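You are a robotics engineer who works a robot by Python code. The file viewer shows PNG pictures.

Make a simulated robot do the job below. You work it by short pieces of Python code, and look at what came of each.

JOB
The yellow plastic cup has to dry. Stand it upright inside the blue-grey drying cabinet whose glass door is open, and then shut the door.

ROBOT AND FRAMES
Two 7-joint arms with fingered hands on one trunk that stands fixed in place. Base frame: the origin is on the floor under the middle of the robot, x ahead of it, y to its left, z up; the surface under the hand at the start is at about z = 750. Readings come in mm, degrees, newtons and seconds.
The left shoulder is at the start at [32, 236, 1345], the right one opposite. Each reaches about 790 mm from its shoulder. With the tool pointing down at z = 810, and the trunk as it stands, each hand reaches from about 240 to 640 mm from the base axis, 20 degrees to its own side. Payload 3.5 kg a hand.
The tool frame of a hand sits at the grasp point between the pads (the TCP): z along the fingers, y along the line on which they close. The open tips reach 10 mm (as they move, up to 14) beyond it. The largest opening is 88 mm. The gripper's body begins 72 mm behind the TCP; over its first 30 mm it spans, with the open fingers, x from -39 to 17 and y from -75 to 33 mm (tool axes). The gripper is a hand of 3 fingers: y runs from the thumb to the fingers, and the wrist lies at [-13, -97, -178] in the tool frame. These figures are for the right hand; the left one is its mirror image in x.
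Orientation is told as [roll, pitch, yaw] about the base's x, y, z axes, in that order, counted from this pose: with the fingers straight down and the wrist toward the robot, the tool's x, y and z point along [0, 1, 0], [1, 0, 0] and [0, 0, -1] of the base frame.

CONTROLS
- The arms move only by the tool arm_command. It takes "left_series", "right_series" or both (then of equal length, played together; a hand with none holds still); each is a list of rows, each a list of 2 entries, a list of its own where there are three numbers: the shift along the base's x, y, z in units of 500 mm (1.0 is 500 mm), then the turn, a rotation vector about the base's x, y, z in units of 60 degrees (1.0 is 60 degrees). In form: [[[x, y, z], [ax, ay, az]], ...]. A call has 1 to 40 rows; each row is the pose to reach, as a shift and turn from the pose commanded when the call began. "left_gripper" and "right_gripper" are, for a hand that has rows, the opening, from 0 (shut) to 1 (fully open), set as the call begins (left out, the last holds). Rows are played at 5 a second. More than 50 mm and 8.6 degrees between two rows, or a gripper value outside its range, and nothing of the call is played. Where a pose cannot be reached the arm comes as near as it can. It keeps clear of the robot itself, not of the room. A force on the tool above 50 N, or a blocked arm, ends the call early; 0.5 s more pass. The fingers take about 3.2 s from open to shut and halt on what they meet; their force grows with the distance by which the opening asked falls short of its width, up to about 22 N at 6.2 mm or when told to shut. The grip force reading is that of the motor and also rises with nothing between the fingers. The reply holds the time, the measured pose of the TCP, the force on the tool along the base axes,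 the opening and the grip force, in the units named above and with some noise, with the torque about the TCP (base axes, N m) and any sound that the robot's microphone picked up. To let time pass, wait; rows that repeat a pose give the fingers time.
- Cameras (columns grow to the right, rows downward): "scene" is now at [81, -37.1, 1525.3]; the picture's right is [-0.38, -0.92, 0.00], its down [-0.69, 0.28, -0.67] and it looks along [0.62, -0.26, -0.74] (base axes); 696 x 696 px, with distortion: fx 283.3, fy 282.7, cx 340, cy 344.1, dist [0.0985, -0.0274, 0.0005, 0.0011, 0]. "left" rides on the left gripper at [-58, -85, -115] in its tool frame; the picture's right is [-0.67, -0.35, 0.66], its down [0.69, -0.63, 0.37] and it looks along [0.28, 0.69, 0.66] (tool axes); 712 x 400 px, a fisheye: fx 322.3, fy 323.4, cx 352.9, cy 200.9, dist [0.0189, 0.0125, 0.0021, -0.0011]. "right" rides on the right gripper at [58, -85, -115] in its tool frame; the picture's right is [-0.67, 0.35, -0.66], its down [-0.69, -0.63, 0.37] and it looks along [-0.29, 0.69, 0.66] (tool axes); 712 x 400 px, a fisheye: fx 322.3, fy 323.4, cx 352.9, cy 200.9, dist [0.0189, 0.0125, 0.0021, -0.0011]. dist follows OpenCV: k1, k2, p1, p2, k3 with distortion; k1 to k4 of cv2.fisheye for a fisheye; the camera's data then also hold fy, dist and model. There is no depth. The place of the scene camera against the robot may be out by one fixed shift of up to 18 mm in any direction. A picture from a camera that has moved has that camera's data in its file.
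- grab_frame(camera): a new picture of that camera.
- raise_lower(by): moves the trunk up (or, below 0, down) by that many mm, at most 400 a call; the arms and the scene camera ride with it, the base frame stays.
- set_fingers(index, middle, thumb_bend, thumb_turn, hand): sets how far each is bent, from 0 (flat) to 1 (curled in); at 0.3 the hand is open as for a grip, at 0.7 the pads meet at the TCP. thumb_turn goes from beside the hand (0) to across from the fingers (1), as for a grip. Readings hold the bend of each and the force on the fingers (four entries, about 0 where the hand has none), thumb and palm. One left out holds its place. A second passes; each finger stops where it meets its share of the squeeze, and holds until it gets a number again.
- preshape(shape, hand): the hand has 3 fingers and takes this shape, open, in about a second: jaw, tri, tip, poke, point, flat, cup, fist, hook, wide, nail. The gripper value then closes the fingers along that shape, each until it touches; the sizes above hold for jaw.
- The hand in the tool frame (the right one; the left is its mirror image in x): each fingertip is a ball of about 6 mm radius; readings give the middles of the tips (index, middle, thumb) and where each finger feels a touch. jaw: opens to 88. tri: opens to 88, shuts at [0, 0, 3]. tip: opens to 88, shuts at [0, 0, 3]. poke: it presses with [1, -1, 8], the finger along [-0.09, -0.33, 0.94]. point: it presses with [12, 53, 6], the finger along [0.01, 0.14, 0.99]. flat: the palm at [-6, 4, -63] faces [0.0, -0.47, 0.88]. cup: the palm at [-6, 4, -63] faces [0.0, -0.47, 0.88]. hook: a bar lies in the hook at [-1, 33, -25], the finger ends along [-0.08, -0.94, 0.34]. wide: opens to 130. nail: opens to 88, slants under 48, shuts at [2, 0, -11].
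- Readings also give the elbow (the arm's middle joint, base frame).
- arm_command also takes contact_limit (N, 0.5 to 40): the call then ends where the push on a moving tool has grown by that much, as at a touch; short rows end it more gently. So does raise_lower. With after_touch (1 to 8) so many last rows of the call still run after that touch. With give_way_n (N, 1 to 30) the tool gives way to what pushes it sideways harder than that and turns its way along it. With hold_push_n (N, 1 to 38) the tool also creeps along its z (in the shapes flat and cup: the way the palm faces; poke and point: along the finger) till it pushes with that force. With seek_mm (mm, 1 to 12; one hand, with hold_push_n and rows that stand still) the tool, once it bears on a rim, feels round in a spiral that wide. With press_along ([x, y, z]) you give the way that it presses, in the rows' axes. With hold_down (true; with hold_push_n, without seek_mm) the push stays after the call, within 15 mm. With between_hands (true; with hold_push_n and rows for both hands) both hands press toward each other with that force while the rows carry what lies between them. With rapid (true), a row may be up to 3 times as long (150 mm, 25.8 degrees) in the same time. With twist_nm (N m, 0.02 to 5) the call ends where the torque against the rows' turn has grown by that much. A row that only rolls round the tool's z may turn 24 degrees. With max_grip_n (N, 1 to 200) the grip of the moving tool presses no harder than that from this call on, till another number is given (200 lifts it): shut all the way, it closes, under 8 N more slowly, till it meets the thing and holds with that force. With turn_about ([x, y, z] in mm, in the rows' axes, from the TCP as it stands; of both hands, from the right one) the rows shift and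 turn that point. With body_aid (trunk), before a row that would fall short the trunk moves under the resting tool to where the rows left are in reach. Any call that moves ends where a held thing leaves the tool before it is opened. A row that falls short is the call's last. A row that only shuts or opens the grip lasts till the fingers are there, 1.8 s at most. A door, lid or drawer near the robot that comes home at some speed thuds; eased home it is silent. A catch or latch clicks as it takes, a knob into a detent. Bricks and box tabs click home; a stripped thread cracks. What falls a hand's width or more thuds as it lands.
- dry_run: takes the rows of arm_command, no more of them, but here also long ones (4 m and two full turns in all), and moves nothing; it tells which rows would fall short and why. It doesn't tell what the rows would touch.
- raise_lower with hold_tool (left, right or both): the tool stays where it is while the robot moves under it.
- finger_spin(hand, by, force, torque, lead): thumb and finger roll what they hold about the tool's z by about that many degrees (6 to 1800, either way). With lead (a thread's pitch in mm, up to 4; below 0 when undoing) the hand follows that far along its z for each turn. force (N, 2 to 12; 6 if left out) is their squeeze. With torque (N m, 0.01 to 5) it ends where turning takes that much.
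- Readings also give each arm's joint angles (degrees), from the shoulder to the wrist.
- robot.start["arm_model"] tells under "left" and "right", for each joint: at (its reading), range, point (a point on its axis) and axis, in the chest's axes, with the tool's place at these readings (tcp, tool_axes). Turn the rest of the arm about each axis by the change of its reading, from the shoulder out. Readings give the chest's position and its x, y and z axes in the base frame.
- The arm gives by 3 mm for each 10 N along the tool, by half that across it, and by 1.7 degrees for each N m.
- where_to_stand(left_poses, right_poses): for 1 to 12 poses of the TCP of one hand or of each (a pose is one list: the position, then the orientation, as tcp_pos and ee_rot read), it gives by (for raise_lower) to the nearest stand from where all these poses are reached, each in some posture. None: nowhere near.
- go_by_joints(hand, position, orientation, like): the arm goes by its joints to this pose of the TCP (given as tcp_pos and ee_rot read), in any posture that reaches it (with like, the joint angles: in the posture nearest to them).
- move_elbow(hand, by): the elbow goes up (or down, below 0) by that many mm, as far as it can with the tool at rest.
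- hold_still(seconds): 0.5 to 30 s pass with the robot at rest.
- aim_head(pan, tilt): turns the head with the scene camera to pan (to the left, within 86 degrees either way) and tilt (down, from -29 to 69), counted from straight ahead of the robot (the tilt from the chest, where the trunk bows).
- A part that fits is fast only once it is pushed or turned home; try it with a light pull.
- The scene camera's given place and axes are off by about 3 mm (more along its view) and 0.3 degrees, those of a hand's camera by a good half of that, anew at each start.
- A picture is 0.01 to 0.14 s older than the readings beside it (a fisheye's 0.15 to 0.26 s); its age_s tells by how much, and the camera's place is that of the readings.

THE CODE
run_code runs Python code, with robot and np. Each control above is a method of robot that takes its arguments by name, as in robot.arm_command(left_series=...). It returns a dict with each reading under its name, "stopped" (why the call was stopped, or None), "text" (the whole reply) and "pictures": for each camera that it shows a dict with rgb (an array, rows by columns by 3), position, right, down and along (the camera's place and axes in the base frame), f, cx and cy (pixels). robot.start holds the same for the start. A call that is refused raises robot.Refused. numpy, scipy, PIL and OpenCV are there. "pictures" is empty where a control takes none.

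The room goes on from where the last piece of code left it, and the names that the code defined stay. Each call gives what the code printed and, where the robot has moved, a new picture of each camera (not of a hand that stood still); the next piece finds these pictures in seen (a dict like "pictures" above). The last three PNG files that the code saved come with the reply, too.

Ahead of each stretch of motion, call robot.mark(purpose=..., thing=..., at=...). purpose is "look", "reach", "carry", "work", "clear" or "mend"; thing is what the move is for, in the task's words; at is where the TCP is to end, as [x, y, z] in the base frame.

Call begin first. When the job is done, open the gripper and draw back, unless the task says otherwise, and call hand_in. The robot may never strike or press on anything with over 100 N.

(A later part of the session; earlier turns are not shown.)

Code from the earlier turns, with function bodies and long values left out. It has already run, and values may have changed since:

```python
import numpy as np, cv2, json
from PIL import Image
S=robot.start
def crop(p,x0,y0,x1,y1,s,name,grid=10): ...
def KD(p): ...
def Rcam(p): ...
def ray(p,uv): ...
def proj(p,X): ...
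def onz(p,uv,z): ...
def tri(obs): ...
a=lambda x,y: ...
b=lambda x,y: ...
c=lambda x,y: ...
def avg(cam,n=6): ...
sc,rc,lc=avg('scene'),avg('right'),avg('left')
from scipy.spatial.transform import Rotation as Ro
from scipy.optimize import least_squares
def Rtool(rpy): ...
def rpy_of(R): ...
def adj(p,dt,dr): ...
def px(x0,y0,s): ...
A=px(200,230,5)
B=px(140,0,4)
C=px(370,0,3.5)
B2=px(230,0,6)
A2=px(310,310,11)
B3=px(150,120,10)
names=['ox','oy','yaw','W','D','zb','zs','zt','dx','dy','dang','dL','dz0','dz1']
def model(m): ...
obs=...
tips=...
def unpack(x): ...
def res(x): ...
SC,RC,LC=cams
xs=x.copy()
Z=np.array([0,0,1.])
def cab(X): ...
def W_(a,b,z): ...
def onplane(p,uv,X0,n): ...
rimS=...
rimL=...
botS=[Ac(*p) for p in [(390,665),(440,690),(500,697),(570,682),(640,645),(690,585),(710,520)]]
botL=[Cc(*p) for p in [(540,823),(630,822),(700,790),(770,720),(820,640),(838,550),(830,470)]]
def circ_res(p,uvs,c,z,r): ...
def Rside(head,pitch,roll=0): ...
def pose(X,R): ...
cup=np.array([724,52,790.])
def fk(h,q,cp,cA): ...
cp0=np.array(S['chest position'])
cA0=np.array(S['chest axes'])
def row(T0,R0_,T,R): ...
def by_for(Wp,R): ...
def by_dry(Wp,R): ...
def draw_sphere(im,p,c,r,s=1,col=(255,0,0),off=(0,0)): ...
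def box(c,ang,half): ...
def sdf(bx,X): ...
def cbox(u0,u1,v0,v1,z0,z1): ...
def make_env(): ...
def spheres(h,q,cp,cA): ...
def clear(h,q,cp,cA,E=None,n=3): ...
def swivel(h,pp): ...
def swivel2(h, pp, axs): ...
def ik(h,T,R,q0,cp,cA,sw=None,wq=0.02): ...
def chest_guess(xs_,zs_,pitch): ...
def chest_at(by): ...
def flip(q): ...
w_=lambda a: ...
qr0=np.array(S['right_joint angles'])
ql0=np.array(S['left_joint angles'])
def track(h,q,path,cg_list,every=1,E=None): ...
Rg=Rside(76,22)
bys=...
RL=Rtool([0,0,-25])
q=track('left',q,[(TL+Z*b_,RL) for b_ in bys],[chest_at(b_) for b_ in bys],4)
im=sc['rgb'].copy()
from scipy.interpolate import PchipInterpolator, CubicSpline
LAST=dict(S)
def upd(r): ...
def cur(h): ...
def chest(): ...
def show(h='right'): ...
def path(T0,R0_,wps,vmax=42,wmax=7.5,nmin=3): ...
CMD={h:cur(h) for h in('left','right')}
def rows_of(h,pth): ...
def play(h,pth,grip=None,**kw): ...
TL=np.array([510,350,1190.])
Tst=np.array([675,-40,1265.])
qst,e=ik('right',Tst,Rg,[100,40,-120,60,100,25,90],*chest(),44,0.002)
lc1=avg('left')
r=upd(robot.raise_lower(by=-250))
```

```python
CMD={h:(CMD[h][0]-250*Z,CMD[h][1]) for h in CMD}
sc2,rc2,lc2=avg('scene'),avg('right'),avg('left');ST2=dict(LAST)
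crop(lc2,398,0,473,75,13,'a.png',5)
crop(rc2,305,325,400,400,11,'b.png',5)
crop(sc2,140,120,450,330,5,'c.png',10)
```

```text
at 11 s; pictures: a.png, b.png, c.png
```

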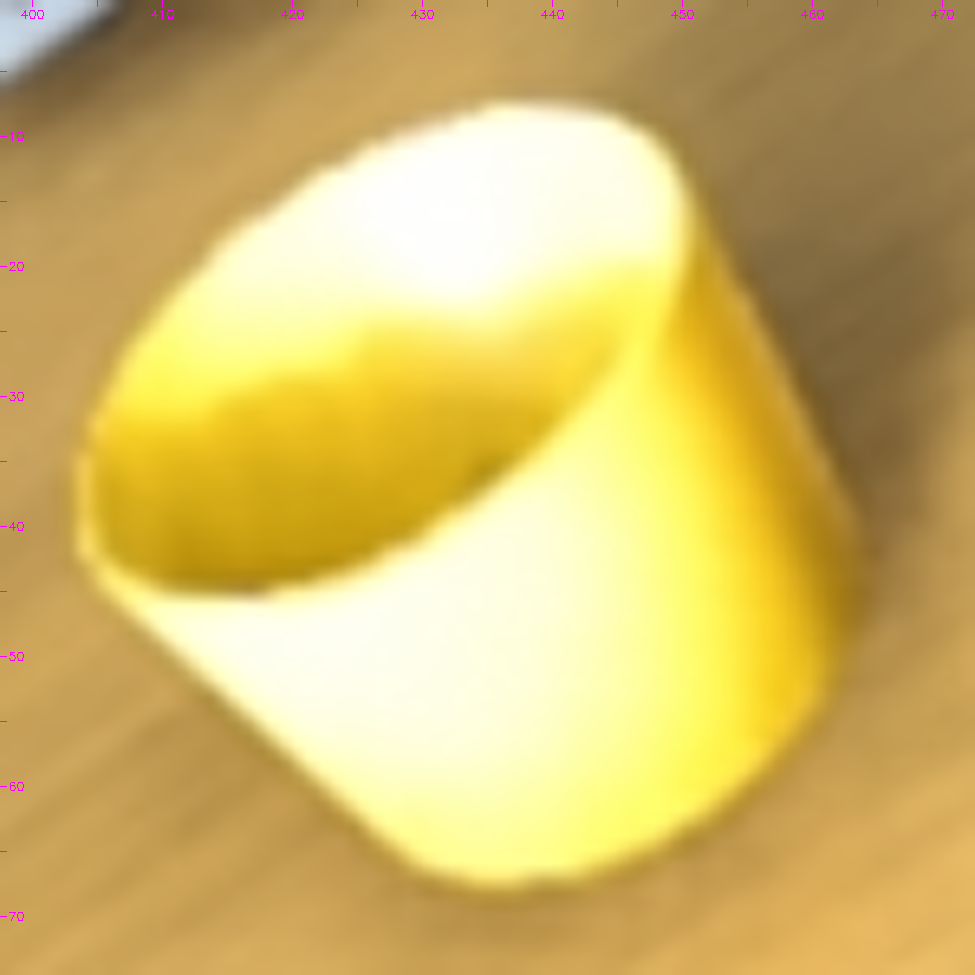

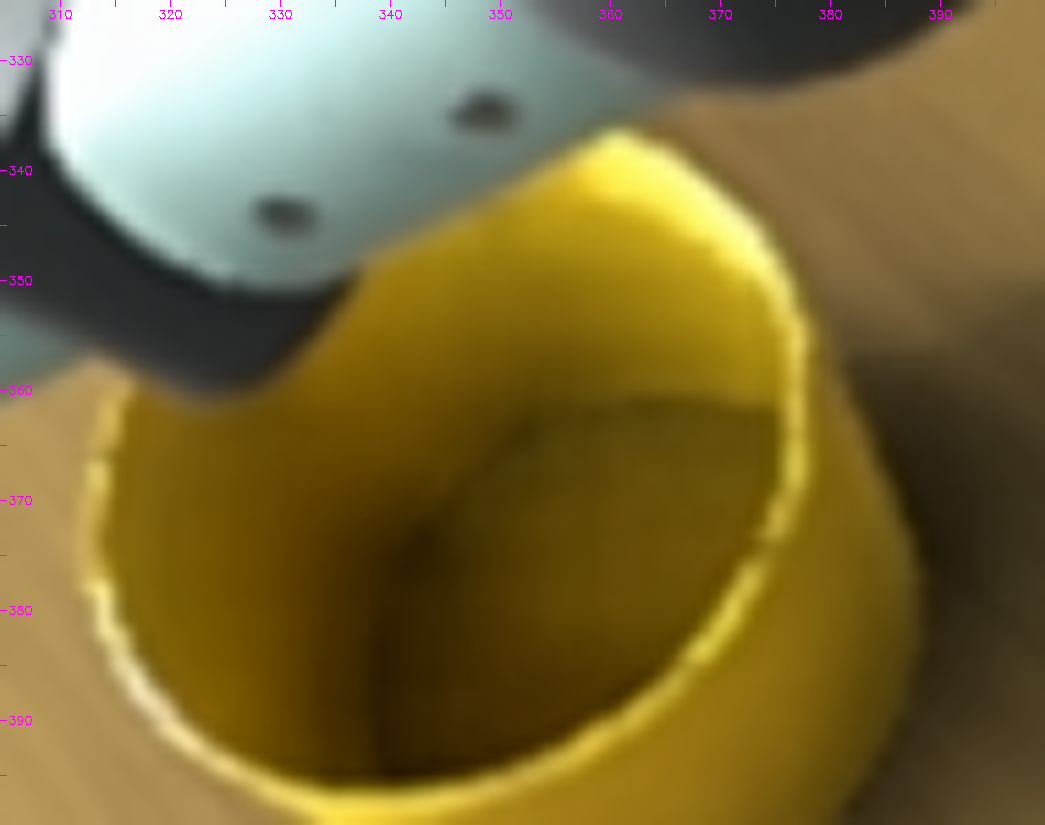

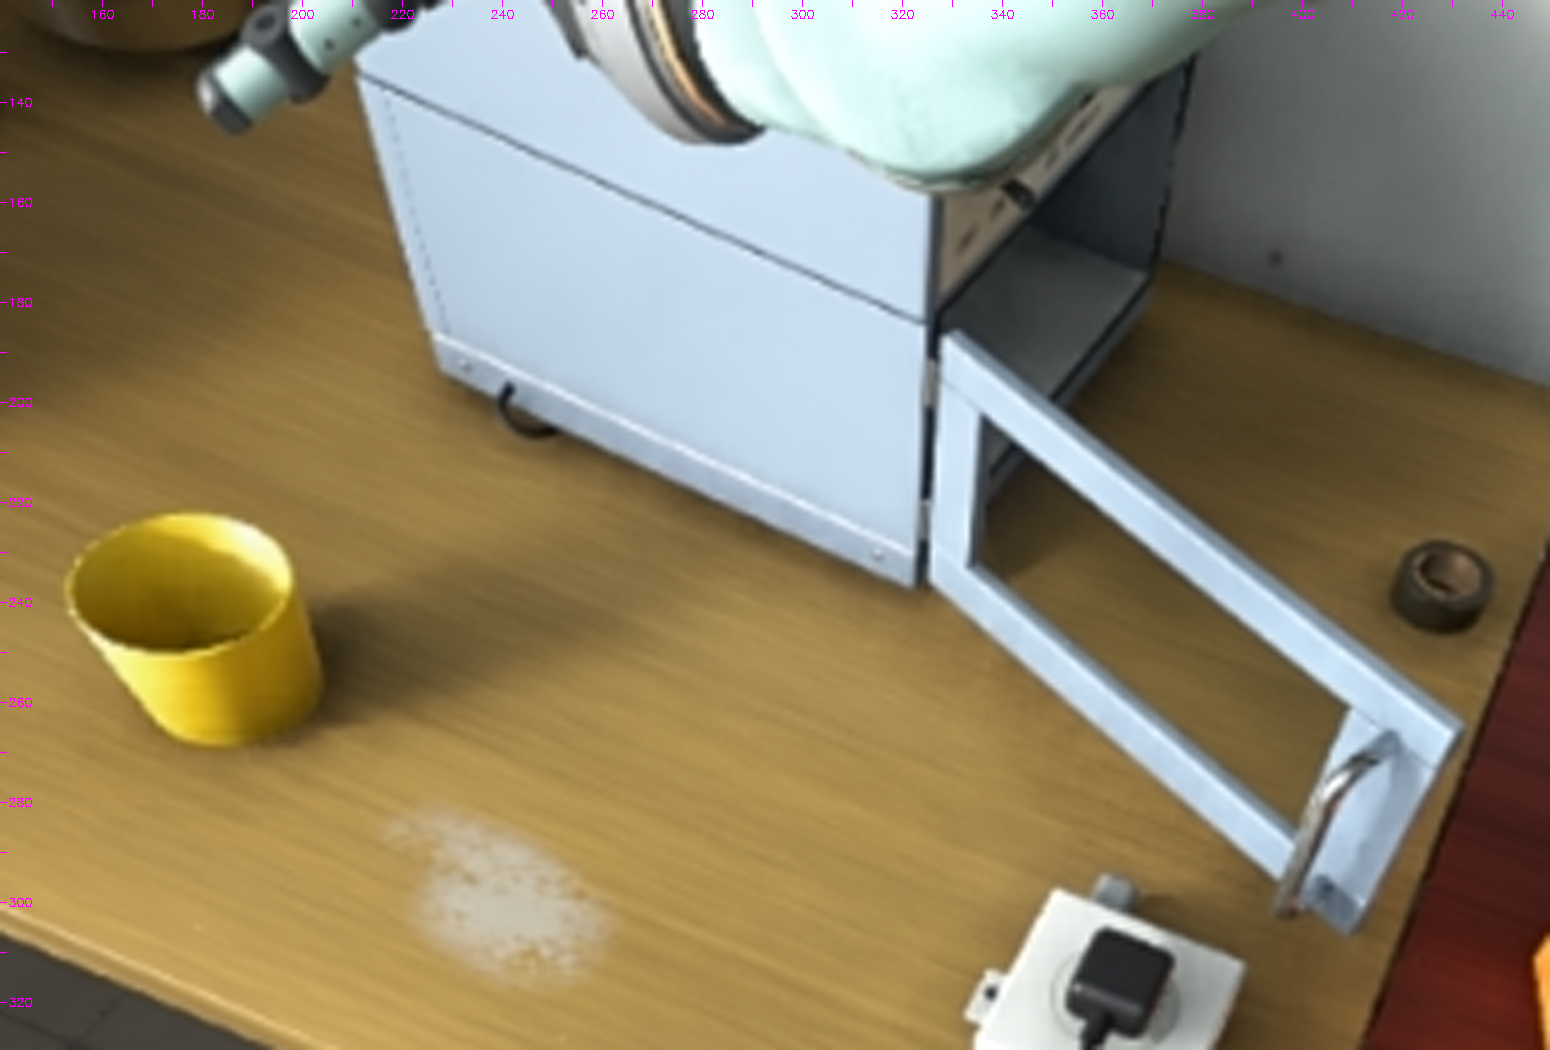

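```python
VIEWS={'sc':(sc,0),'rc':(rc,1),'lc':(lc,2),'lc1':(lc1,2),'sc2':(sc2,0),'rc2':(rc2,1),'lc2':(lc2,2)}
OBS=[(k,['sc','rc','lc'][i],uv) for k,i,uv in obs]
L1=px(390,0,4.5);S2=px(140,120,5)
OBS+=[('tbn','lc1',L1(81,106)),('sbn','lc1',L1(160,204)),('bbn','lc1',L1(277,354)),('bfn','lc1',L1(699,124)),('dbh','lc1',L1(712,102)),
('sbn','sc2',S2(356,70)),('bbn','sc2',S2(440,371)),('bfn','sc2',S2(915,589)),('sfn','sc2',S2(925,324)),('dth','sc2',S2(942,336)),('dbh','sc2',S2(930,581)),('dtt','sc2',S2(1453,738)),('dbt','sc2',S2(1353,936)),('bff','sc2',S2(1149,305)),
('tbf','rc2',np.array([532,62.])),('tbn','rc2',np.array([418,141.5]))]
TIPS=[('sc',X,uv) for X,uv in tips]
T_,R_=np.array(ST2['right_tcp_pos']),Rtool(ST2['right_ee_rot'])
TIPS.append(('sc2',T_+R_@np.array(ST2['right_fingertips'][2]),S2(226,103)))
FREE={'tape':[('sc',A(994,550)),('rc',B(712,812)),('lc',C(1017,128)),('sc2',S2(1447,571))],
'screw':[('lc',C(937,734)),('sc2',S2(991,992)),('lc1',L1(1131,228)),('sc',A(682,876))],
'sock':[('sc',A(722,803)),('rc',np.array([150,124.5])),('lc',C(950,615)),('sc2',S2(1056,889))],
'sillfar':[('rc',B2(722,688)),('sc2',S2(1147,273))],
'htop':[('sc',A2(803,690)),('rc',B3(535,420)),('sc2',S2(1388,742))],
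'hbot':[('sc',A2(770,862)),('rc',B3(350,715)),('sc2',S2(1326,887))],
'hcorner':[('sc',A2(735,765)),('rc',B3(275,335)),('sc2',S2(1335,785))],
'swtip':[('sc',A(680,392)),('rc',B2(450,222)),('lc',C(620,96)),('sc2',S2(1029,203))],
'wallspot':[('sc',A(872,333)),('rc',B(938,569)),('sc2',S2(1275,258))]}
c1=px(460,90,14);c2=px(398,0,13);r2=px(305,325,11)
RIM={'sc':rimS,'lc':rimL,
'lc1':[c1(*p) for p in [(500,155),(600,180),(670,240),(703,330),(690,420),(650,500),(580,570),(490,615),(390,637),(290,625),(215,582),(170,510),(175,390),(225,290),(310,215),(410,168)]],
'lc2':[c2(*p) for p in [(530,100),(620,115),(675,160),(695,230),(665,325),(590,420),(500,500),(400,565),(290,603),(180,608),(105,582),(77,510),(100,400),(170,295),(280,195),(400,132)]],
'rc2':[r2(*p) for p in [(650,135),(720,185),(780,250),(808,340),(806,470),(770,580),(700,680),(600,755),(480,803),(360,815),(240,788),(150,720),(95,630),(83,520),(110,410)]],
'sc2':[S2(*p) for p in [(190,514),(250,524),(285,553),(295,585),(275,620),(230,646),(170,655),(110,645),(72,615),(68,578),(95,543),(140,521)]]}
BOT={'sc':botS,'lc':botL,'lc1':[c1(*p) for p in [(440,800),(520,810),(600,800),(680,755),(745,680),(770,590)]],
'lc2':[c2(*p) for p in [(420,870),(500,890),(590,880),(690,830),(770,765),(830,690),(865,590)]],'rc2':[r2(*p) for p in [(922,590),(912,690),(870,780)]],
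'sc2':[S2(*p) for p in [(170,735),(220,746),(270,738),(308,712),(323,680)]]}
def camadj(p,kind,c,e=np.zeros(6)):
    Rm=Rcam(p).T
    return adj(p,Rm@c[6*kind:6*kind+3]+(c[18:21] if kind==0 else 0)+e[:3],Rm@c[6*kind+3:6*kind+6]+e[3:])
def BA():
    global CAL,CV,MODEL,CUP,FP,MP
    vk=list(VIEWS);fkk=list(FREE)
    def un(x):
        m=x[:14];c=x[14:35];cu=x[35:41];e=x[41:41+6*len(vk)].reshape(-1,6);fp=x[41+6*len(vk):].reshape(-1,3)
        return m,c,cu,e,fp,{k:camadj(*VIEWS[k],c,e[i]) for i,k in enumerate(vk)}
    def f(x):
        m,c,cu,e,fp,cv=un(x);M=model(m);r=[]
        for k,v,uv in OBS: r.append((proj(cv[v],M[k])-uv)/.6)
        for v,X,uv in TIPS: r.append((proj(cv[v],X)-uv)/1.0)
        for i,k in enumerate(fkk):
            for v,uv in FREE[k]: r.append((proj(cv[v],fp[i])-uv)/.6)
        for D_,z,rr in ((RIM,cu[2],cu[3]),(BOT,cu[4],cu[5])):
            for v,uvs in D_.items(): r.append(circ_res(cv[v],uvs,cu[:2],z,rr)/(np.linalg.norm(cv[v]['position']-cup)/300))
        r+=[c[:3]/3,c[3:6]/.3,c[6:9]/1.8,c[9:12]/.2,c[12:15]/1.8,c[15:18]/.2,c[18:21]/10,(e[:,:3]/.6).ravel(),(e[:,3:]/.08).ravel()]
        return np.concatenate(r)
    fp0=[tri([(VIEWS[v][0],uv) for v,uv in FREE[k]])[0] for k in fkk]
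    s=least_squares(f,np.r_[xs[:14],np.zeros(18),-13,-4,-4,724,52,809,41,752,35,np.zeros(6*len(vk)),np.ravel(fp0)],loss='soft_l1',x_scale='jac',max_nfev=30)
    sd=np.sqrt(np.diag(np.linalg.inv(s.jac.T@s.jac)))
    MP,CAL,CUP,e,fp,CV=un(s.x);MODEL=model(MP);FP=dict(zip(fkk,fp))
    print(dict(zip(names,MP.round(1).tolist())),sd[:14]);print('cal',CAL);print('cup',CUP,sd[35:41]);print('rms',np.sqrt(np.mean(s.fun**2)),np.abs(s.fun).max())
BA()
ox,oy,yaw=MP[:3]; U=np.array([np.cos(np.radians(yaw)),np.sin(np.radians(yaw)),0]); V=np.array([-U[1],U[0],0]); O=np.array([ox,oy,0])
for k,v in FP.items(): print(k,v,cab(v))
for n,uv in dict(sillfar=B2(722,688),sillnear=B2(140,490),ceilfar=B2(915,524),ceilnear=B2(280,240)).items(): print(n,cab(onplane(CV['rc'],uv,O,V)))
```

```text
{'ox': 701.0, 'oy': -247.0, 'yaw': -49.0, 'W': 266.9, 'D': 266.7, 'zb': 759.7, 'zs': 885.5, 'zt': 954.8, 'dx': 688.9, 'dy': -249.6, 'dang': 200.9, 'dL': 263.7, 'dz0': 774.7, 'dz1': 888.6} [1.84 1.11 0.19 1.87 1.14 2.23 1.8  1.6  2.08 1.28 0.25 1.16 2.37 1.86]
cal [  0.63   0.16  -0.55  -0.46  -0.12  -0.22   0.8   -0.52  -0.02  -0.11   0.1   -0.07   1.55   0.81   1.6   -0.15   0.17   0.05 -11.14  -4.76  -1.8 ]
cup [723.14  53.23 806.46  40.49 752.48  34.79] [1.4  1.14 1.53 0.25 2.02 0.87]
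rms 0.552948277201901 2.3633959243235836
tape [ 627.26 -499.22  770.03] [ 142.07 -221.02  770.03]
screw [ 473.05 -197.49  757.9 ] [-186.87 -139.66  757.9 ]
sock [ 496.74 -232.42  784.09] [-144.96 -144.68  784.09]
sillfar [ 872.1  -444.03  778.04] [260.91   0.04 778.04]
htop [ 461.18 -334.86  870.4 ] [ -90.92 -238.68  870.4 ]
hbot [ 459.71 -335.18  791.22] [ -91.64 -240.    791.22]
hcorner [ 447.76 -308.21  867.54] [-119.84 -231.34  867.54]
swtip [ 704.26 -288.59  924.16] [ 33.5  -24.79 924.16]
wallspot [ 881.48 -530.03  769.3 ] [332.   -49.25 769.3 ]
sillfar [260.82  -0.   777.28]
sillnear [ 23.53  -0.   776.14]
ceilfar [256.48   0.   882.83]
ceilnear [ 10.62  -0.   881.3 ]
at 11 s; pictures: none, as the robot has not moved
```

```python
ZF=777.;ZC=882.;ZT=751.;ENV=make_env()
robot.mark(purpose='reach',thing='yellow plastic cup',at=(CMD['right'][0]-95*Z).tolist())
r=upd(robot.raise_lower(by=-95));show()
CMD={h:(CMD[h][0]-95*Z,CMD[h][1]) for h in CMD}
if r['stopped'] is None:
    r=upd(robot.preshape(shape='wide',hand='right'))
    robot.mark(purpose='look',thing='yellow plastic cup and drying cabinet',at=CMD['right'][0].tolist())
    r=upd(robot.aim_head(pan=-18,tilt=12));show();show('left')
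```

```text
stopped None t 12.2
  tcp_pos [671.8, -39.3, 922.5]
  ee_rot [67.9, -0.1, -13.8]
  contact_force [0.4, 0.7, 0.0]
  gripper_width 87.7
  finger_force 0.1
  finger forces [0.0, 0.0, 0.1, 0.0, 0.0, 0.2]
  fingertips [[4.8, 48.4, 1.8], [-8.7, 49.8, 2.9], [0.0, -49.3, 0.4]]
  joint angles [148.4, 62.2, -132.3, 109.8, 157.2, 26.7, 32.1]
  elbow [370.3, -364.9, 1128.3]
  chest [93.1, 0.4, 958.2] pitch 23.8 travel [-58.0, 397.0] fk [668.53 -38.31 926.14] sw 44 [(102, 'door', 'wrist'), (103, 'top', 'hand'), (112, 'sideL', 'hand')]
stopped None t 14.5
  tcp_pos [675.0, -40.2, 919.6]
  ee_rot [68.1, 0.0, -13.8]
  contact_force [-0.7, -0.7, 0.4]
  gripper_width 129.5
  finger_force 0.0
  finger forces [0.0, 0.1, 0.0, 0.0, 0.1, 0.0]
  fingertips [[4.4, 70.2, -11.9], [-8.8, 70.8, -11.1], [-0.4, -70.1, -12.5]]
  joint angles [147.8, 62.1, -132.0, 109.4, 157.1, 26.5, 32.2]
  elbow [372.5, -361.9, 1131.0]
  chest [94.7, -0.5, 957.4] pitch 23.8 travel [-58.0, 397.0] fk [671.69 -39.43 922.34] sw 44 [(99, 'door', 'wrist'), (100, 'top', 'hand'), (108, 'sideL', 'hand')]
stopped None t 14.5
  tcp_pos [510.5, 352.1, 845.8]
  ee_rot [0.2, 0.1, -24.9]
  contact_force [0.6, -1.0, 0.4]
  gripper_width 87.5
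  finger_force 0.1
  finger forces [0.0, 0.1, 0.1, 0.0, 0.1, 0.1]
  fingertips [[-4.6, 48.6, 1.8], [9.1, 50.0, 3.4], [0.3, -50.5, 1.2]]
  joint angles [48.6, 126.3, -30.6, 121.9, 128.3, -39.8, 9.4]
  elbow [165.4, 493.6, 1105.5]
  chest [94.7, -0.5, 957.4] pitch 23.8 travel [-58.0, 397.0] fk [509.11 352.42 847.  ] sw 30 [(245, 'table', 'hand'), (461, 'socket', 'upper'), (539, 'top', 'hand')]
at 15 s; pictures: scene, right, left
```

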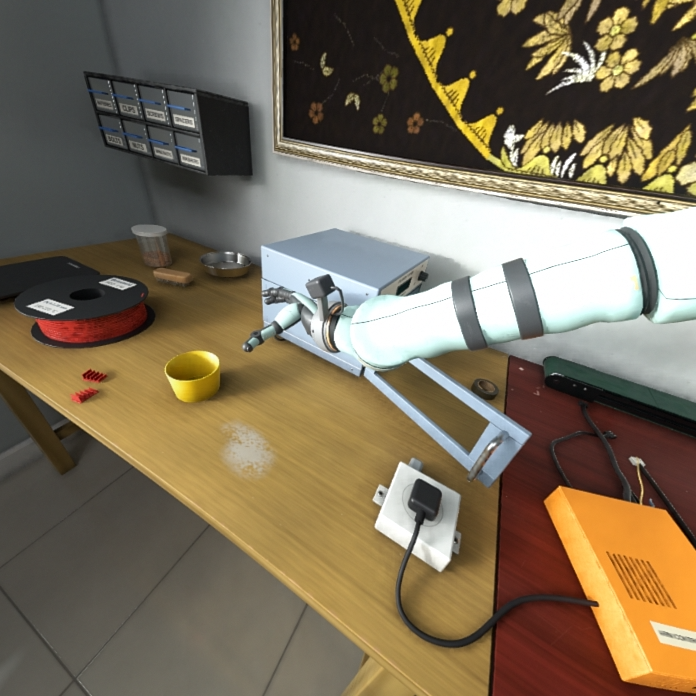

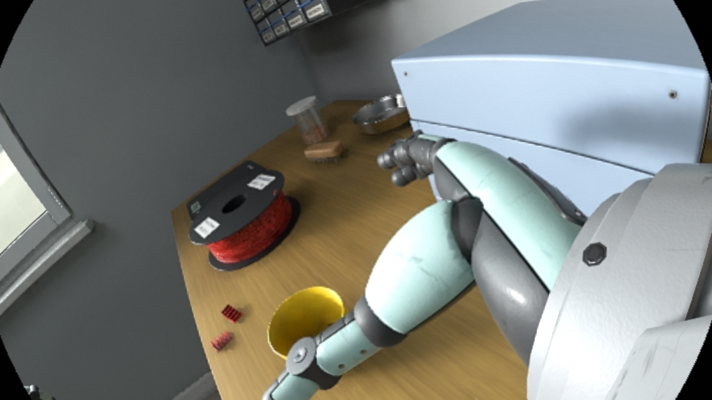

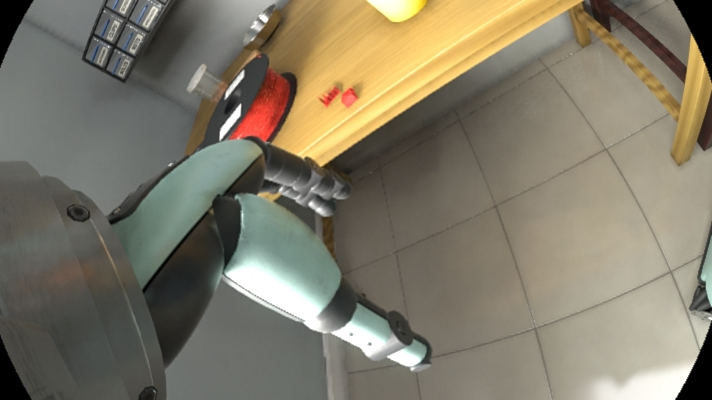

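```python
sc3,rc3=avg('scene'),avg('right');ST3=dict(LAST)
SC3=camadj(sc3,0,CAL);RC3=camadj(rc3,1,CAL)
def overlay(p,P,x0,y0,x1,y1,s,name,lines=(),sph=()):
    im=cv2.resize(np.array(p['rgb'])[y0:y1,x0:x1],None,fx=s,fy=s,interpolation=cv2.INTER_CUBIC).copy()
    for L in lines:
        L=np.array(L,float)
        if len(L)==2: L=np.linspace(L[0],L[1],20)
        ok=((L-P['position'])@P['along'])>0.2*np.linalg.norm(L-P['position'],axis=1)
        if ok.sum()>1: cv2.polylines(im,[((proj(P,L[ok])-(x0,y0)+.5)*s).astype(np.int32)],False,(255,0,0),1)
    for c_,r_ in sph: draw_sphere(im,P,c_,r_,s,(0,160,255),(x0,y0))
    Image.fromarray(im).save(name)
def circle(c,r,R=np.eye(3)):
    t=np.linspace(0,2*np.pi,60);return np.array(c)+np.c_[r*np.cos(t),r*np.sin(t),0*t]@R.T
def cablines(door=True):
    M=MODEL;return [(M[a_],M[b_]) for a_,b_ in [('tfn','tff'),('tfn','tbn'),('tbn','tbf'),('tff','tbf'),('tfn','bfn'),('tff','bff'),('tbn','bbn'),('bfn','bbn'),('bfn','bff'),('sfn','sff')]+([('dth','dtt'),('dbh','dbt'),('dtt','dbt')] if door else [])]
cuplines=[circle([*CUP[:2],CUP[2]],CUP[3]),circle([*CUP[:2],CUP[4]],CUP[5])]
T,R=cur('right');dT=T-fk('right',LAST['right_joint angles'],*chest())[0]
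overlay(sc3,SC3,150,210,560,500,4,'a.png',cablines()+cuplines,[(c_+dT,r_) for c_,r_,_ in spheres('right',LAST['right_joint angles'],*chest())])
overlay(rc3,RC3,200,0,712,400,2.5,'b.png',cablines()+cuplines)
qn=np.array(LAST['right_joint angles'])
for pt in (16,20,24):
  for u_,hd in ((130,60),(130,68),(150,55),(150,62)):
    q,e=ik('right',W_(u_,64,ZF+37+8),Rside(hd,pt),[104,61,-114,50,49,21,134],*chest(),45,0.002)
    q2,e2=ik('right',W_(u_,64,ZF+37),Rside(hd,pt),q,*chest(),45,0.002)
    print(pt,u_,hd,q.round(),round(e,1),clear('right',q,*chest(),n=4),clear('right',q2,*chest(),n=5)[2:])
```

```text
16 130 60 [ 111.   63. -122.   56.   72.   27.  114.] 0.0 [(22, 'switch', 'cam'), (23, 'top', 'hand'), (39, 'floor', 'hand'), (47, 'door', 'elbow')] [(31, 'top', 'hand'), (42, 'door', 'elbow'), (49, 'table', 'hand')]
16 130 68 [ 107.   59. -119.   43.   45.   39.  134.] 0.0 [(23, 'top', 'hand'), (30, 'door', 'upper'), (39, 'floor', 'hand'), (39, 'switch', 'cam')] [(31, 'top', 'hand'), (41, 'switch', 'cam'), (42, 'handle', 'elbow')]
16 150 55 [ 111.   62. -121.   54.   81.   24.  110.] 0.0 [(24, 'top', 'hand'), (26, 'switch', 'cam'), (39, 'floor', 'hand'), (43, 'door', 'elbow')] [(31, 'floor', 'hand'), (38, 'door', 'elbow'), (49, 'table', 'hand')]
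16 150 62 [ 107.   59. -119.   43.   52.   33.  132.] 0.0 [(23, 'top', 'hand'), (29, 'door', 'upper'), (39, 'floor', 'hand'), (43, 'sideR', 'hand')] [(31, 'top', 'hand'), (41, 'handle', 'elbow'), (43, 'sideR', 'hand')]
20 130 60 [ 113.   63. -123.   57.   68.   23.  118.] 0.0 [(16, 'switch', 'cam'), (18, 'top', 'hand'), (44, 'floor', 'hand'), (53, 'door', 'elbow')] [(36, 'floor', 'hand'), (48, 'door', 'elbow'), (56, 'table', 'hand')]
20 130 68 [ 109.   60. -120.   45.   41.   36.  137.] 0.0 [(17, 'top', 'hand'), (33, 'switch', 'cam'), (37, 'door', 'elbow'), (44, 'floor', 'hand')] [(34, 'switch', 'cam'), (36, 'floor', 'hand'), (49, 'handle', 'elbow')]
20 150 55 [ 112.   62. -122.   55.   76.   20.  114.] 0.0 [(18, 'top', 'hand'), (21, 'switch', 'cam'), (44, 'floor', 'hand'), (48, 'knob', 'hand')] [(36, 'floor', 'hand'), (44, 'door', 'elbow'), (50, 'sideR', 'hand')]
20 150 62 [ 109.   60. -120.   44.   47.   30.  137.] 0.0 [(18, 'top', 'hand'), (36, 'door', 'elbow'), (37, 'switch', 'cam'), (44, 'floor', 'hand')] [(36, 'floor', 'hand'), (37, 'switch', 'cam'), (44, 'sideR', 'hand')]
24 130 60 [ 115.   64. -124.   57.   62.   20.  125.] 0.0 [(10, 'switch', 'cam'), (12, 'top', 'hand'), (49, 'floor', 'hand'), (52, 'knob', 'hand')] [(41, 'floor', 'hand'), (54, 'door', 'elbow'), (58, 'sideL', 'cam')]
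24 130 68 [ 111.   60. -121.   46.   35.   33.  141.] 0.0 [(12, 'top', 'hand'), (27, 'switch', 'cam'), (44, 'door', 'elbow'), (49, 'floor', 'hand')] [(39, 'door', 'elbow'), (41, 'floor', 'hand'), (56, 'handle', 'elbow')]
24 150 55 [ 114.   62. -123.   55.   69.   16.  121.] 0.0 [(13, 'top', 'hand'), (16, 'switch', 'cam'), (44, 'knob', 'hand'), (49, 'floor', 'hand')] [(41, 'floor', 'hand'), (50, 'door', 'elbow'), (51, 'sideR', 'hand')]
24 150 62 [ 111.   60. -121.   45.   40.   27.  142.] 0.0 [(12, 'top', 'hand'), (32, 'switch', 'cam'), (43, 'door', 'elbow'), (43, 'knob', 'hand')] [(37, 'door', 'elbow'), (41, 'floor', 'hand'), (44, 'sideR', 'hand')]
at 15 s; pictures: a.png, b.png
```

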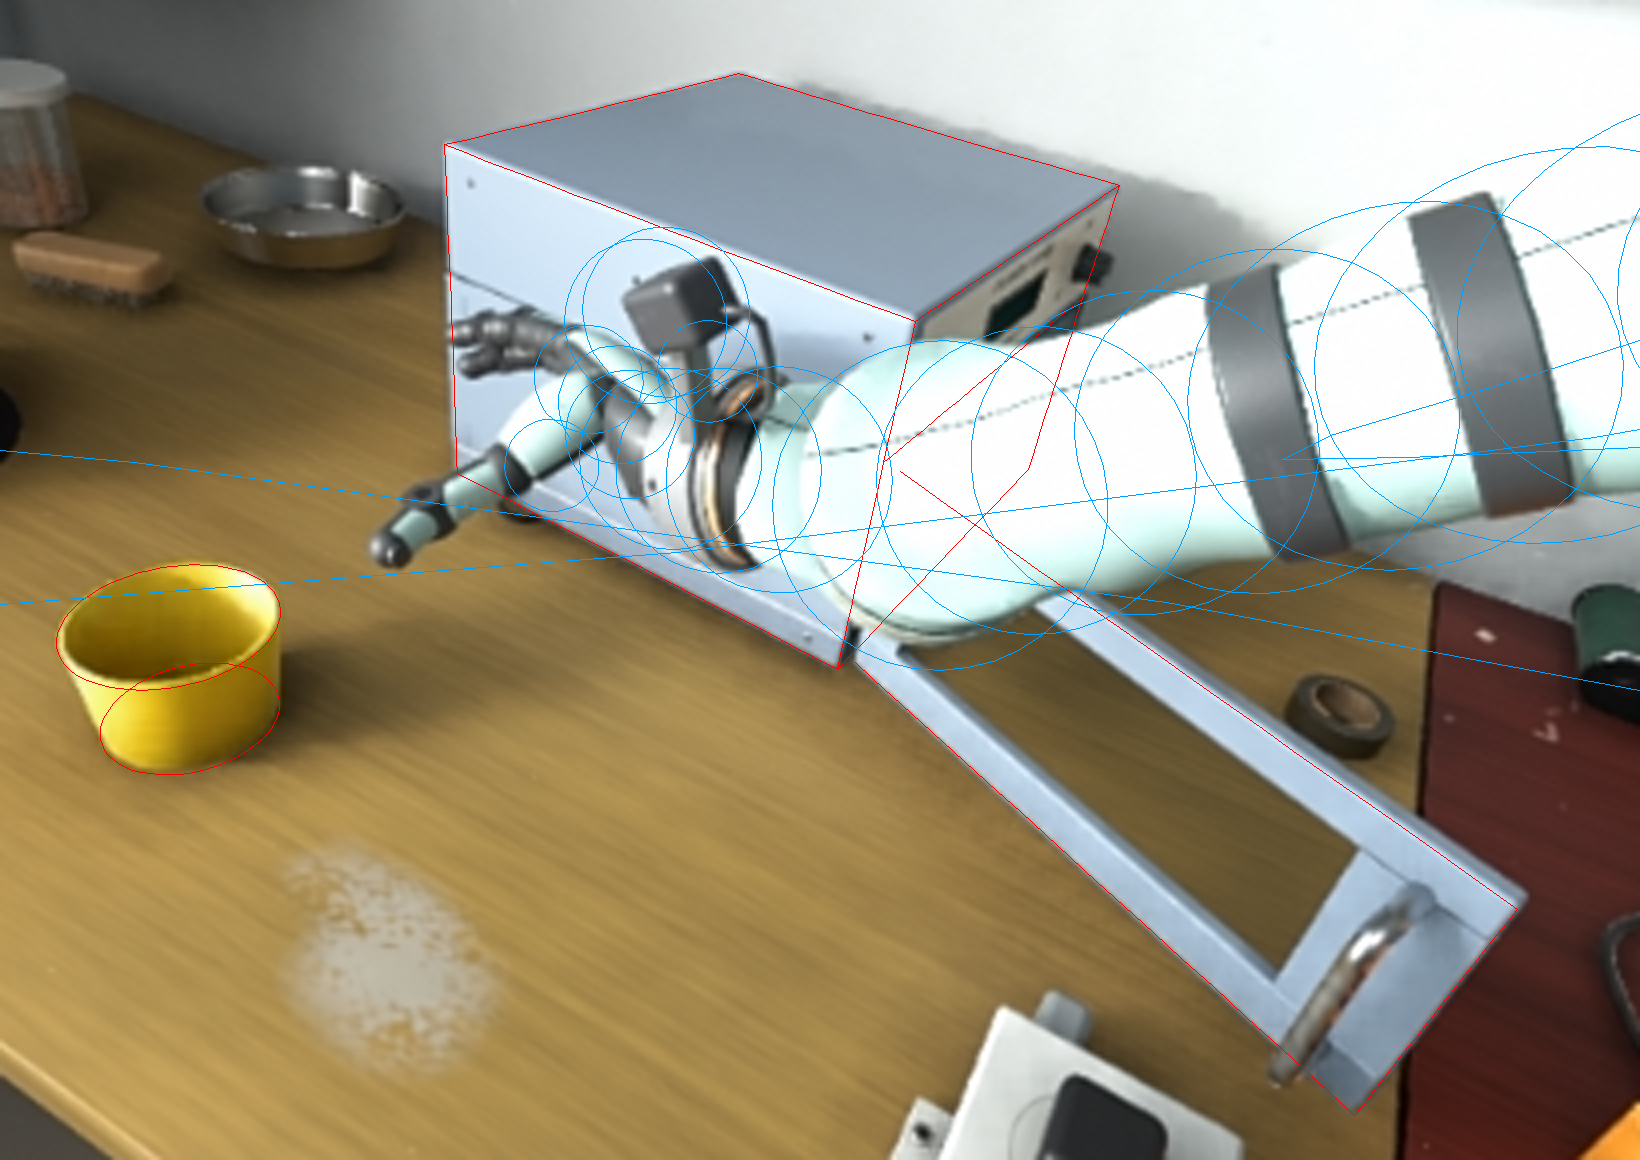

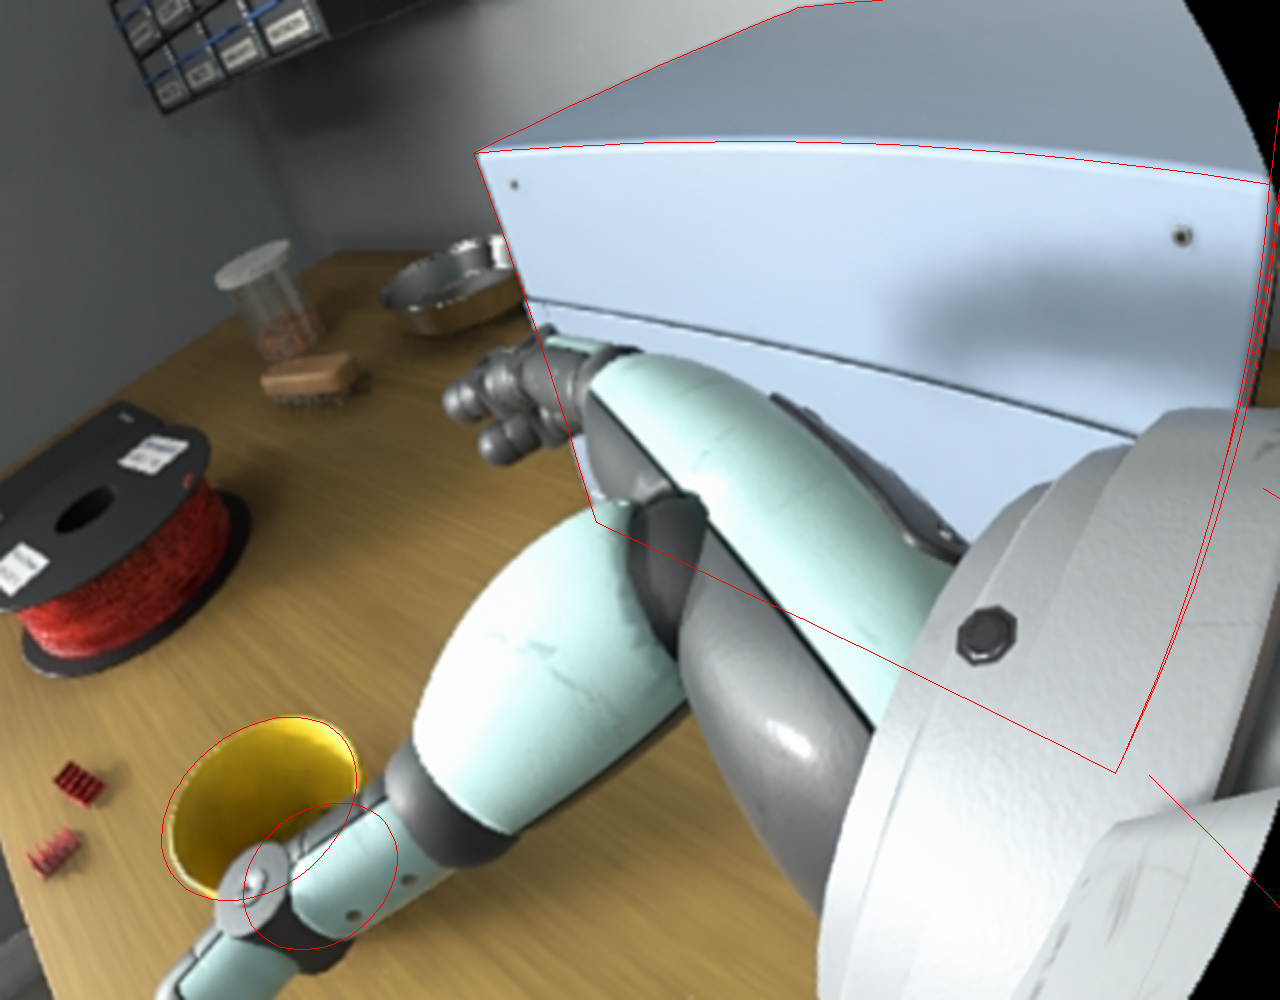

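```python
PIT=18;Rg=Rside(78,PIT);Tg=np.array([723.5,53,788.]);hd=np.array([np.cos(np.radians(78)),np.sin(np.radians(78)),0])
pth=path(*CMD['right'],[(Tg-50*hd+30*Z,Rg),(Tg,Rg)],vmax=25)
q=track('right',np.array(LAST['right_joint angles']),pth,[chest()]*len(pth),3)
t=robot.dry_run(right_series=rows_of('right',pth))['text'];print(t)
if 'every row is in reach' in t:
    robot.mark(purpose='reach',thing='yellow plastic cup',at=Tg.tolist())
    r=play('right',pth,grip=0.87);show()
```

```text
0 [678. -39. 913.] [ 145.   62. -131.  108.  155.   27.   33.] 0.0 sw 43 [ 381. -362. 1120.] [(91, 'door', 'wrist'), (96, 'top', 'hand')]
3 [699. -22. 855.] [ 130.   57. -122.  100.  143.   31.   36.] 0.0 sw 39 [ 416. -353. 1061.] [(56, 'door', 'fore'), (80, 'handle', 'fore')]
6 [717.  18. 806.] [ 122.   47. -118.   90.  140.   33.   38.] 0.0 sw 39 [ 443. -315. 1017.] [(45, 'table', 'hand'), (46, 'door', 'fore')]
9 [724.  53. 788.] [ 120.   40. -118.   84.  142.   35.   37.] 0.0 sw 39 [ 453. -281. 1001.] [(27, 'table', 'hand'), (57, 'door', 'elbow')]
every row is in reach
right fingertips at the last pose, as now bent (base frame): [[790.0, 29.0, 796.0], [790.0, 25.0, 783.0], [652.0, 56.0, 792.0]]
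stopped None t 17.5
  tcp_pos [723.7, 54.2, 788.0]
  ee_rot [71.8, 0.3, -12.0]
  contact_force [0.9, -0.2, 0.5]
  gripper_width 113.0
  finger_force 0.0
  finger forces [0.0, 0.0, 0.0, 0.1, 0.0, 0.1]
  fingertips [[5.1, 61.3, -4.6], [-9.0, 61.5, -4.0], [0.1, -62.9, -6.1]]
  joint angles [119.9, 40.6, -117.1, 84.6, 143.5, 34.0, 35.3]
  elbow [450.8, -282.5, 1003.5]
  chest [95.0, -0.2, 957.4] pitch 23.8 travel [-58.0, 397.0] fk [723.09  54.06 790.32] sw 38 [(30, 'table', 'hand'), (57, 'door', 'elbow'), (61, 'handle', 'elbow')]
at 17 s; pictures: scene, right
```

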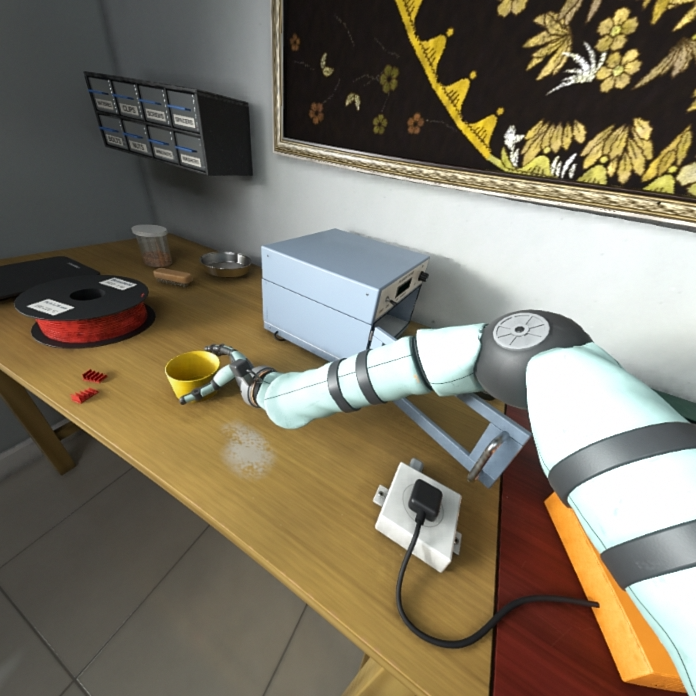

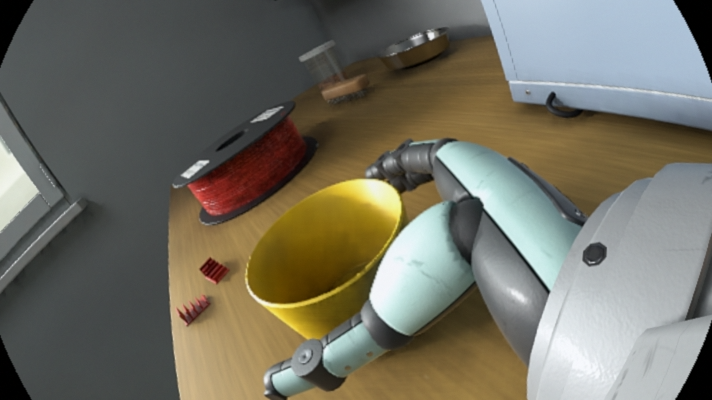

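```python
sc4,rc4=avg('scene'),avg('right');ST4=dict(LAST)
SC4=camadj(sc4,0,CAL);RC4=camadj(rc4,1,CAL)
T,R=cur('right')
tp=[(T+R@np.array(t),6) for t in LAST['right_fingertips']]
overlay(rc4,RC4,230,130,470,400,4,'a.png',cuplines,tp)
overlay(sc4,SC4,150,320,320,440,7,'b.png',cuplines,tp)
```

```text
at 17 s; pictures: a.png, b.png
```

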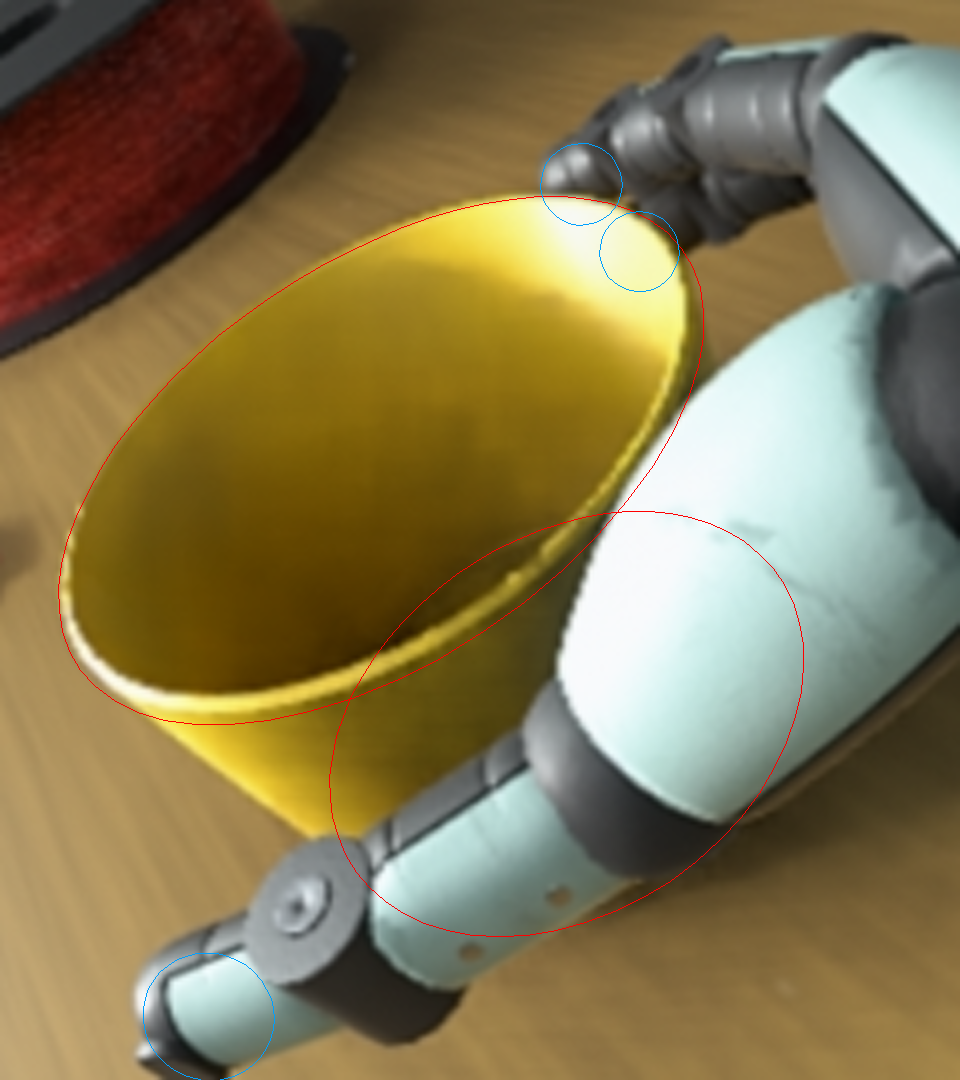

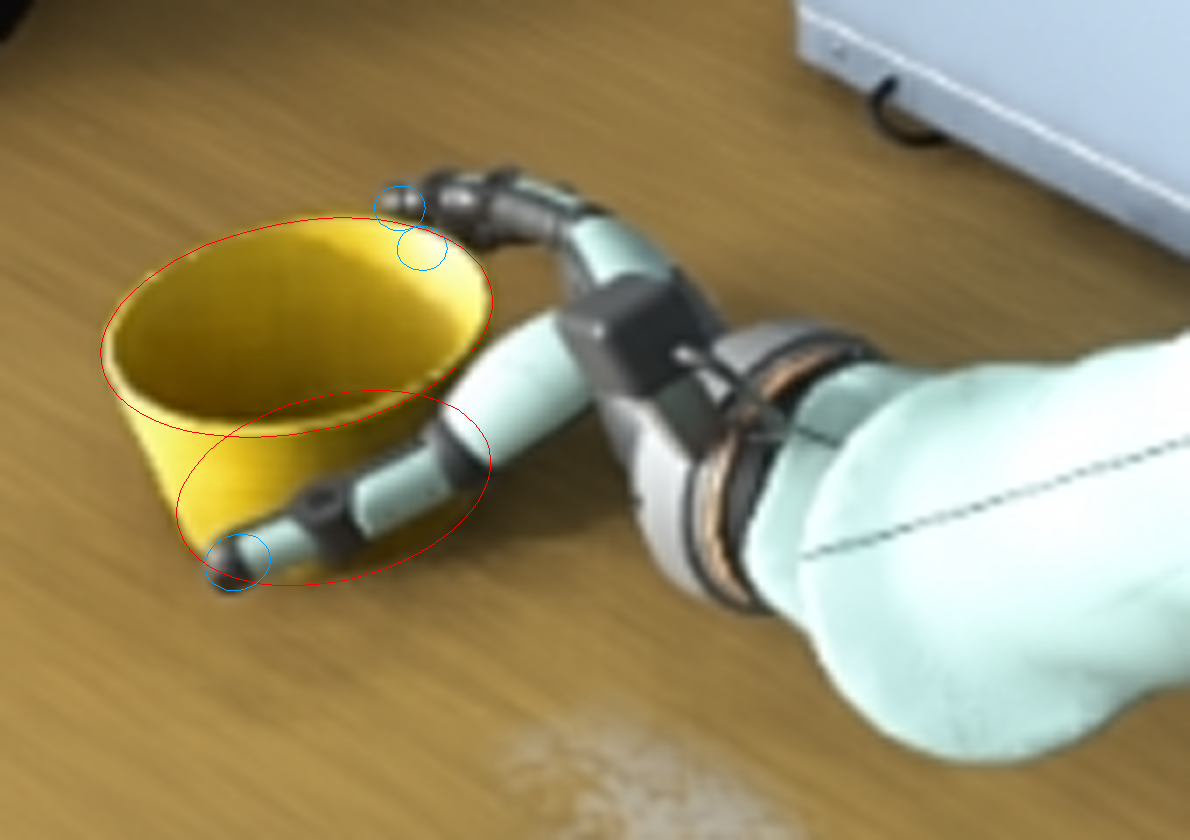

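```python
robot.mark(purpose='reach',thing='yellow plastic cup',at=Tg.tolist())
r=play('right',[CMD['right']],grip=0.0,max_grip_n=9);print(r['text'])
```

```text
clock: 20.0
left_tcp_pos: [510.8, 353.5, 844.4]
left_ee_rot: [0.2, 0.1, -24.9]
left_contact_force: [0.8, -0.5, -1.0]
left_mean force: [-0.09, -0.2, 0.09]
left_moment: [-0.02, -0.02, -0.02]
left_gripper_width: 87.5
left_finger_force: 0.1
left_shape: jaw
left_bend: [0.3, 0.3, 0.3, 0.97]
left_finger forces: [0.0, 0.1, 0.0, 0.0, 0.1, 0.1]
left_fingertips: [[-4.6, 48.6, 1.8], [9.1, 50.0, 3.4], [0.3, -50.5, 1.2]]
left_joint angles: [48.7, 126.4, -30.7, 122.0, 128.3, -39.7, 9.4]
left_elbow: [165.4, 493.6, 1105.5]
right_tcp_pos: [723.7, 54.1, 787.9]
right_ee_rot: [71.8, 0.3, -12.1]
right_contact_force: [0.6, -0.9, -0.1]
right_mean force: [0.12, 0.14, 0.04]
right_moment: [0.01, 0.02, -0.03]
right_gripper_width: 71.8
right_finger_force: 8.8
right_shape: wide
right_bend: [0.39, 0.39, 0.35, 0.98]
right_finger forces: [6.6, 2.1, 0.0, 0.0, 8.5, 0.1]
right_fingertips: [[4.7, 40.5, 3.3], [-9.1, 40.0, 3.0], [0.0, -44.4, 2.5]]
right_touch: [[6.0, 36.3, -5.0], [-8.9, 35.0, 2.1], [1.8, -36.2, -19.0]]
right_joint angles: [119.9, 40.6, -117.1, 84.6, 143.5, 34.0, 35.3]
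right_elbow: [450.8, -282.5, 1003.5]
right joints allow a turn about the tool's z of: [110.0, -90.0]
trunk travel left (down, up): [-58.0, 397.0]
chest position: [95.0, -0.2, 957.4]
chest axes: [[0.9146, -0.0005, -0.4043], [0.0, 1.0, -0.0012], [0.4043, 0.0011, 0.9146]]
head pan, tilt: [-18.0, 12.0]
at 20 s; pictures: scene, right
```

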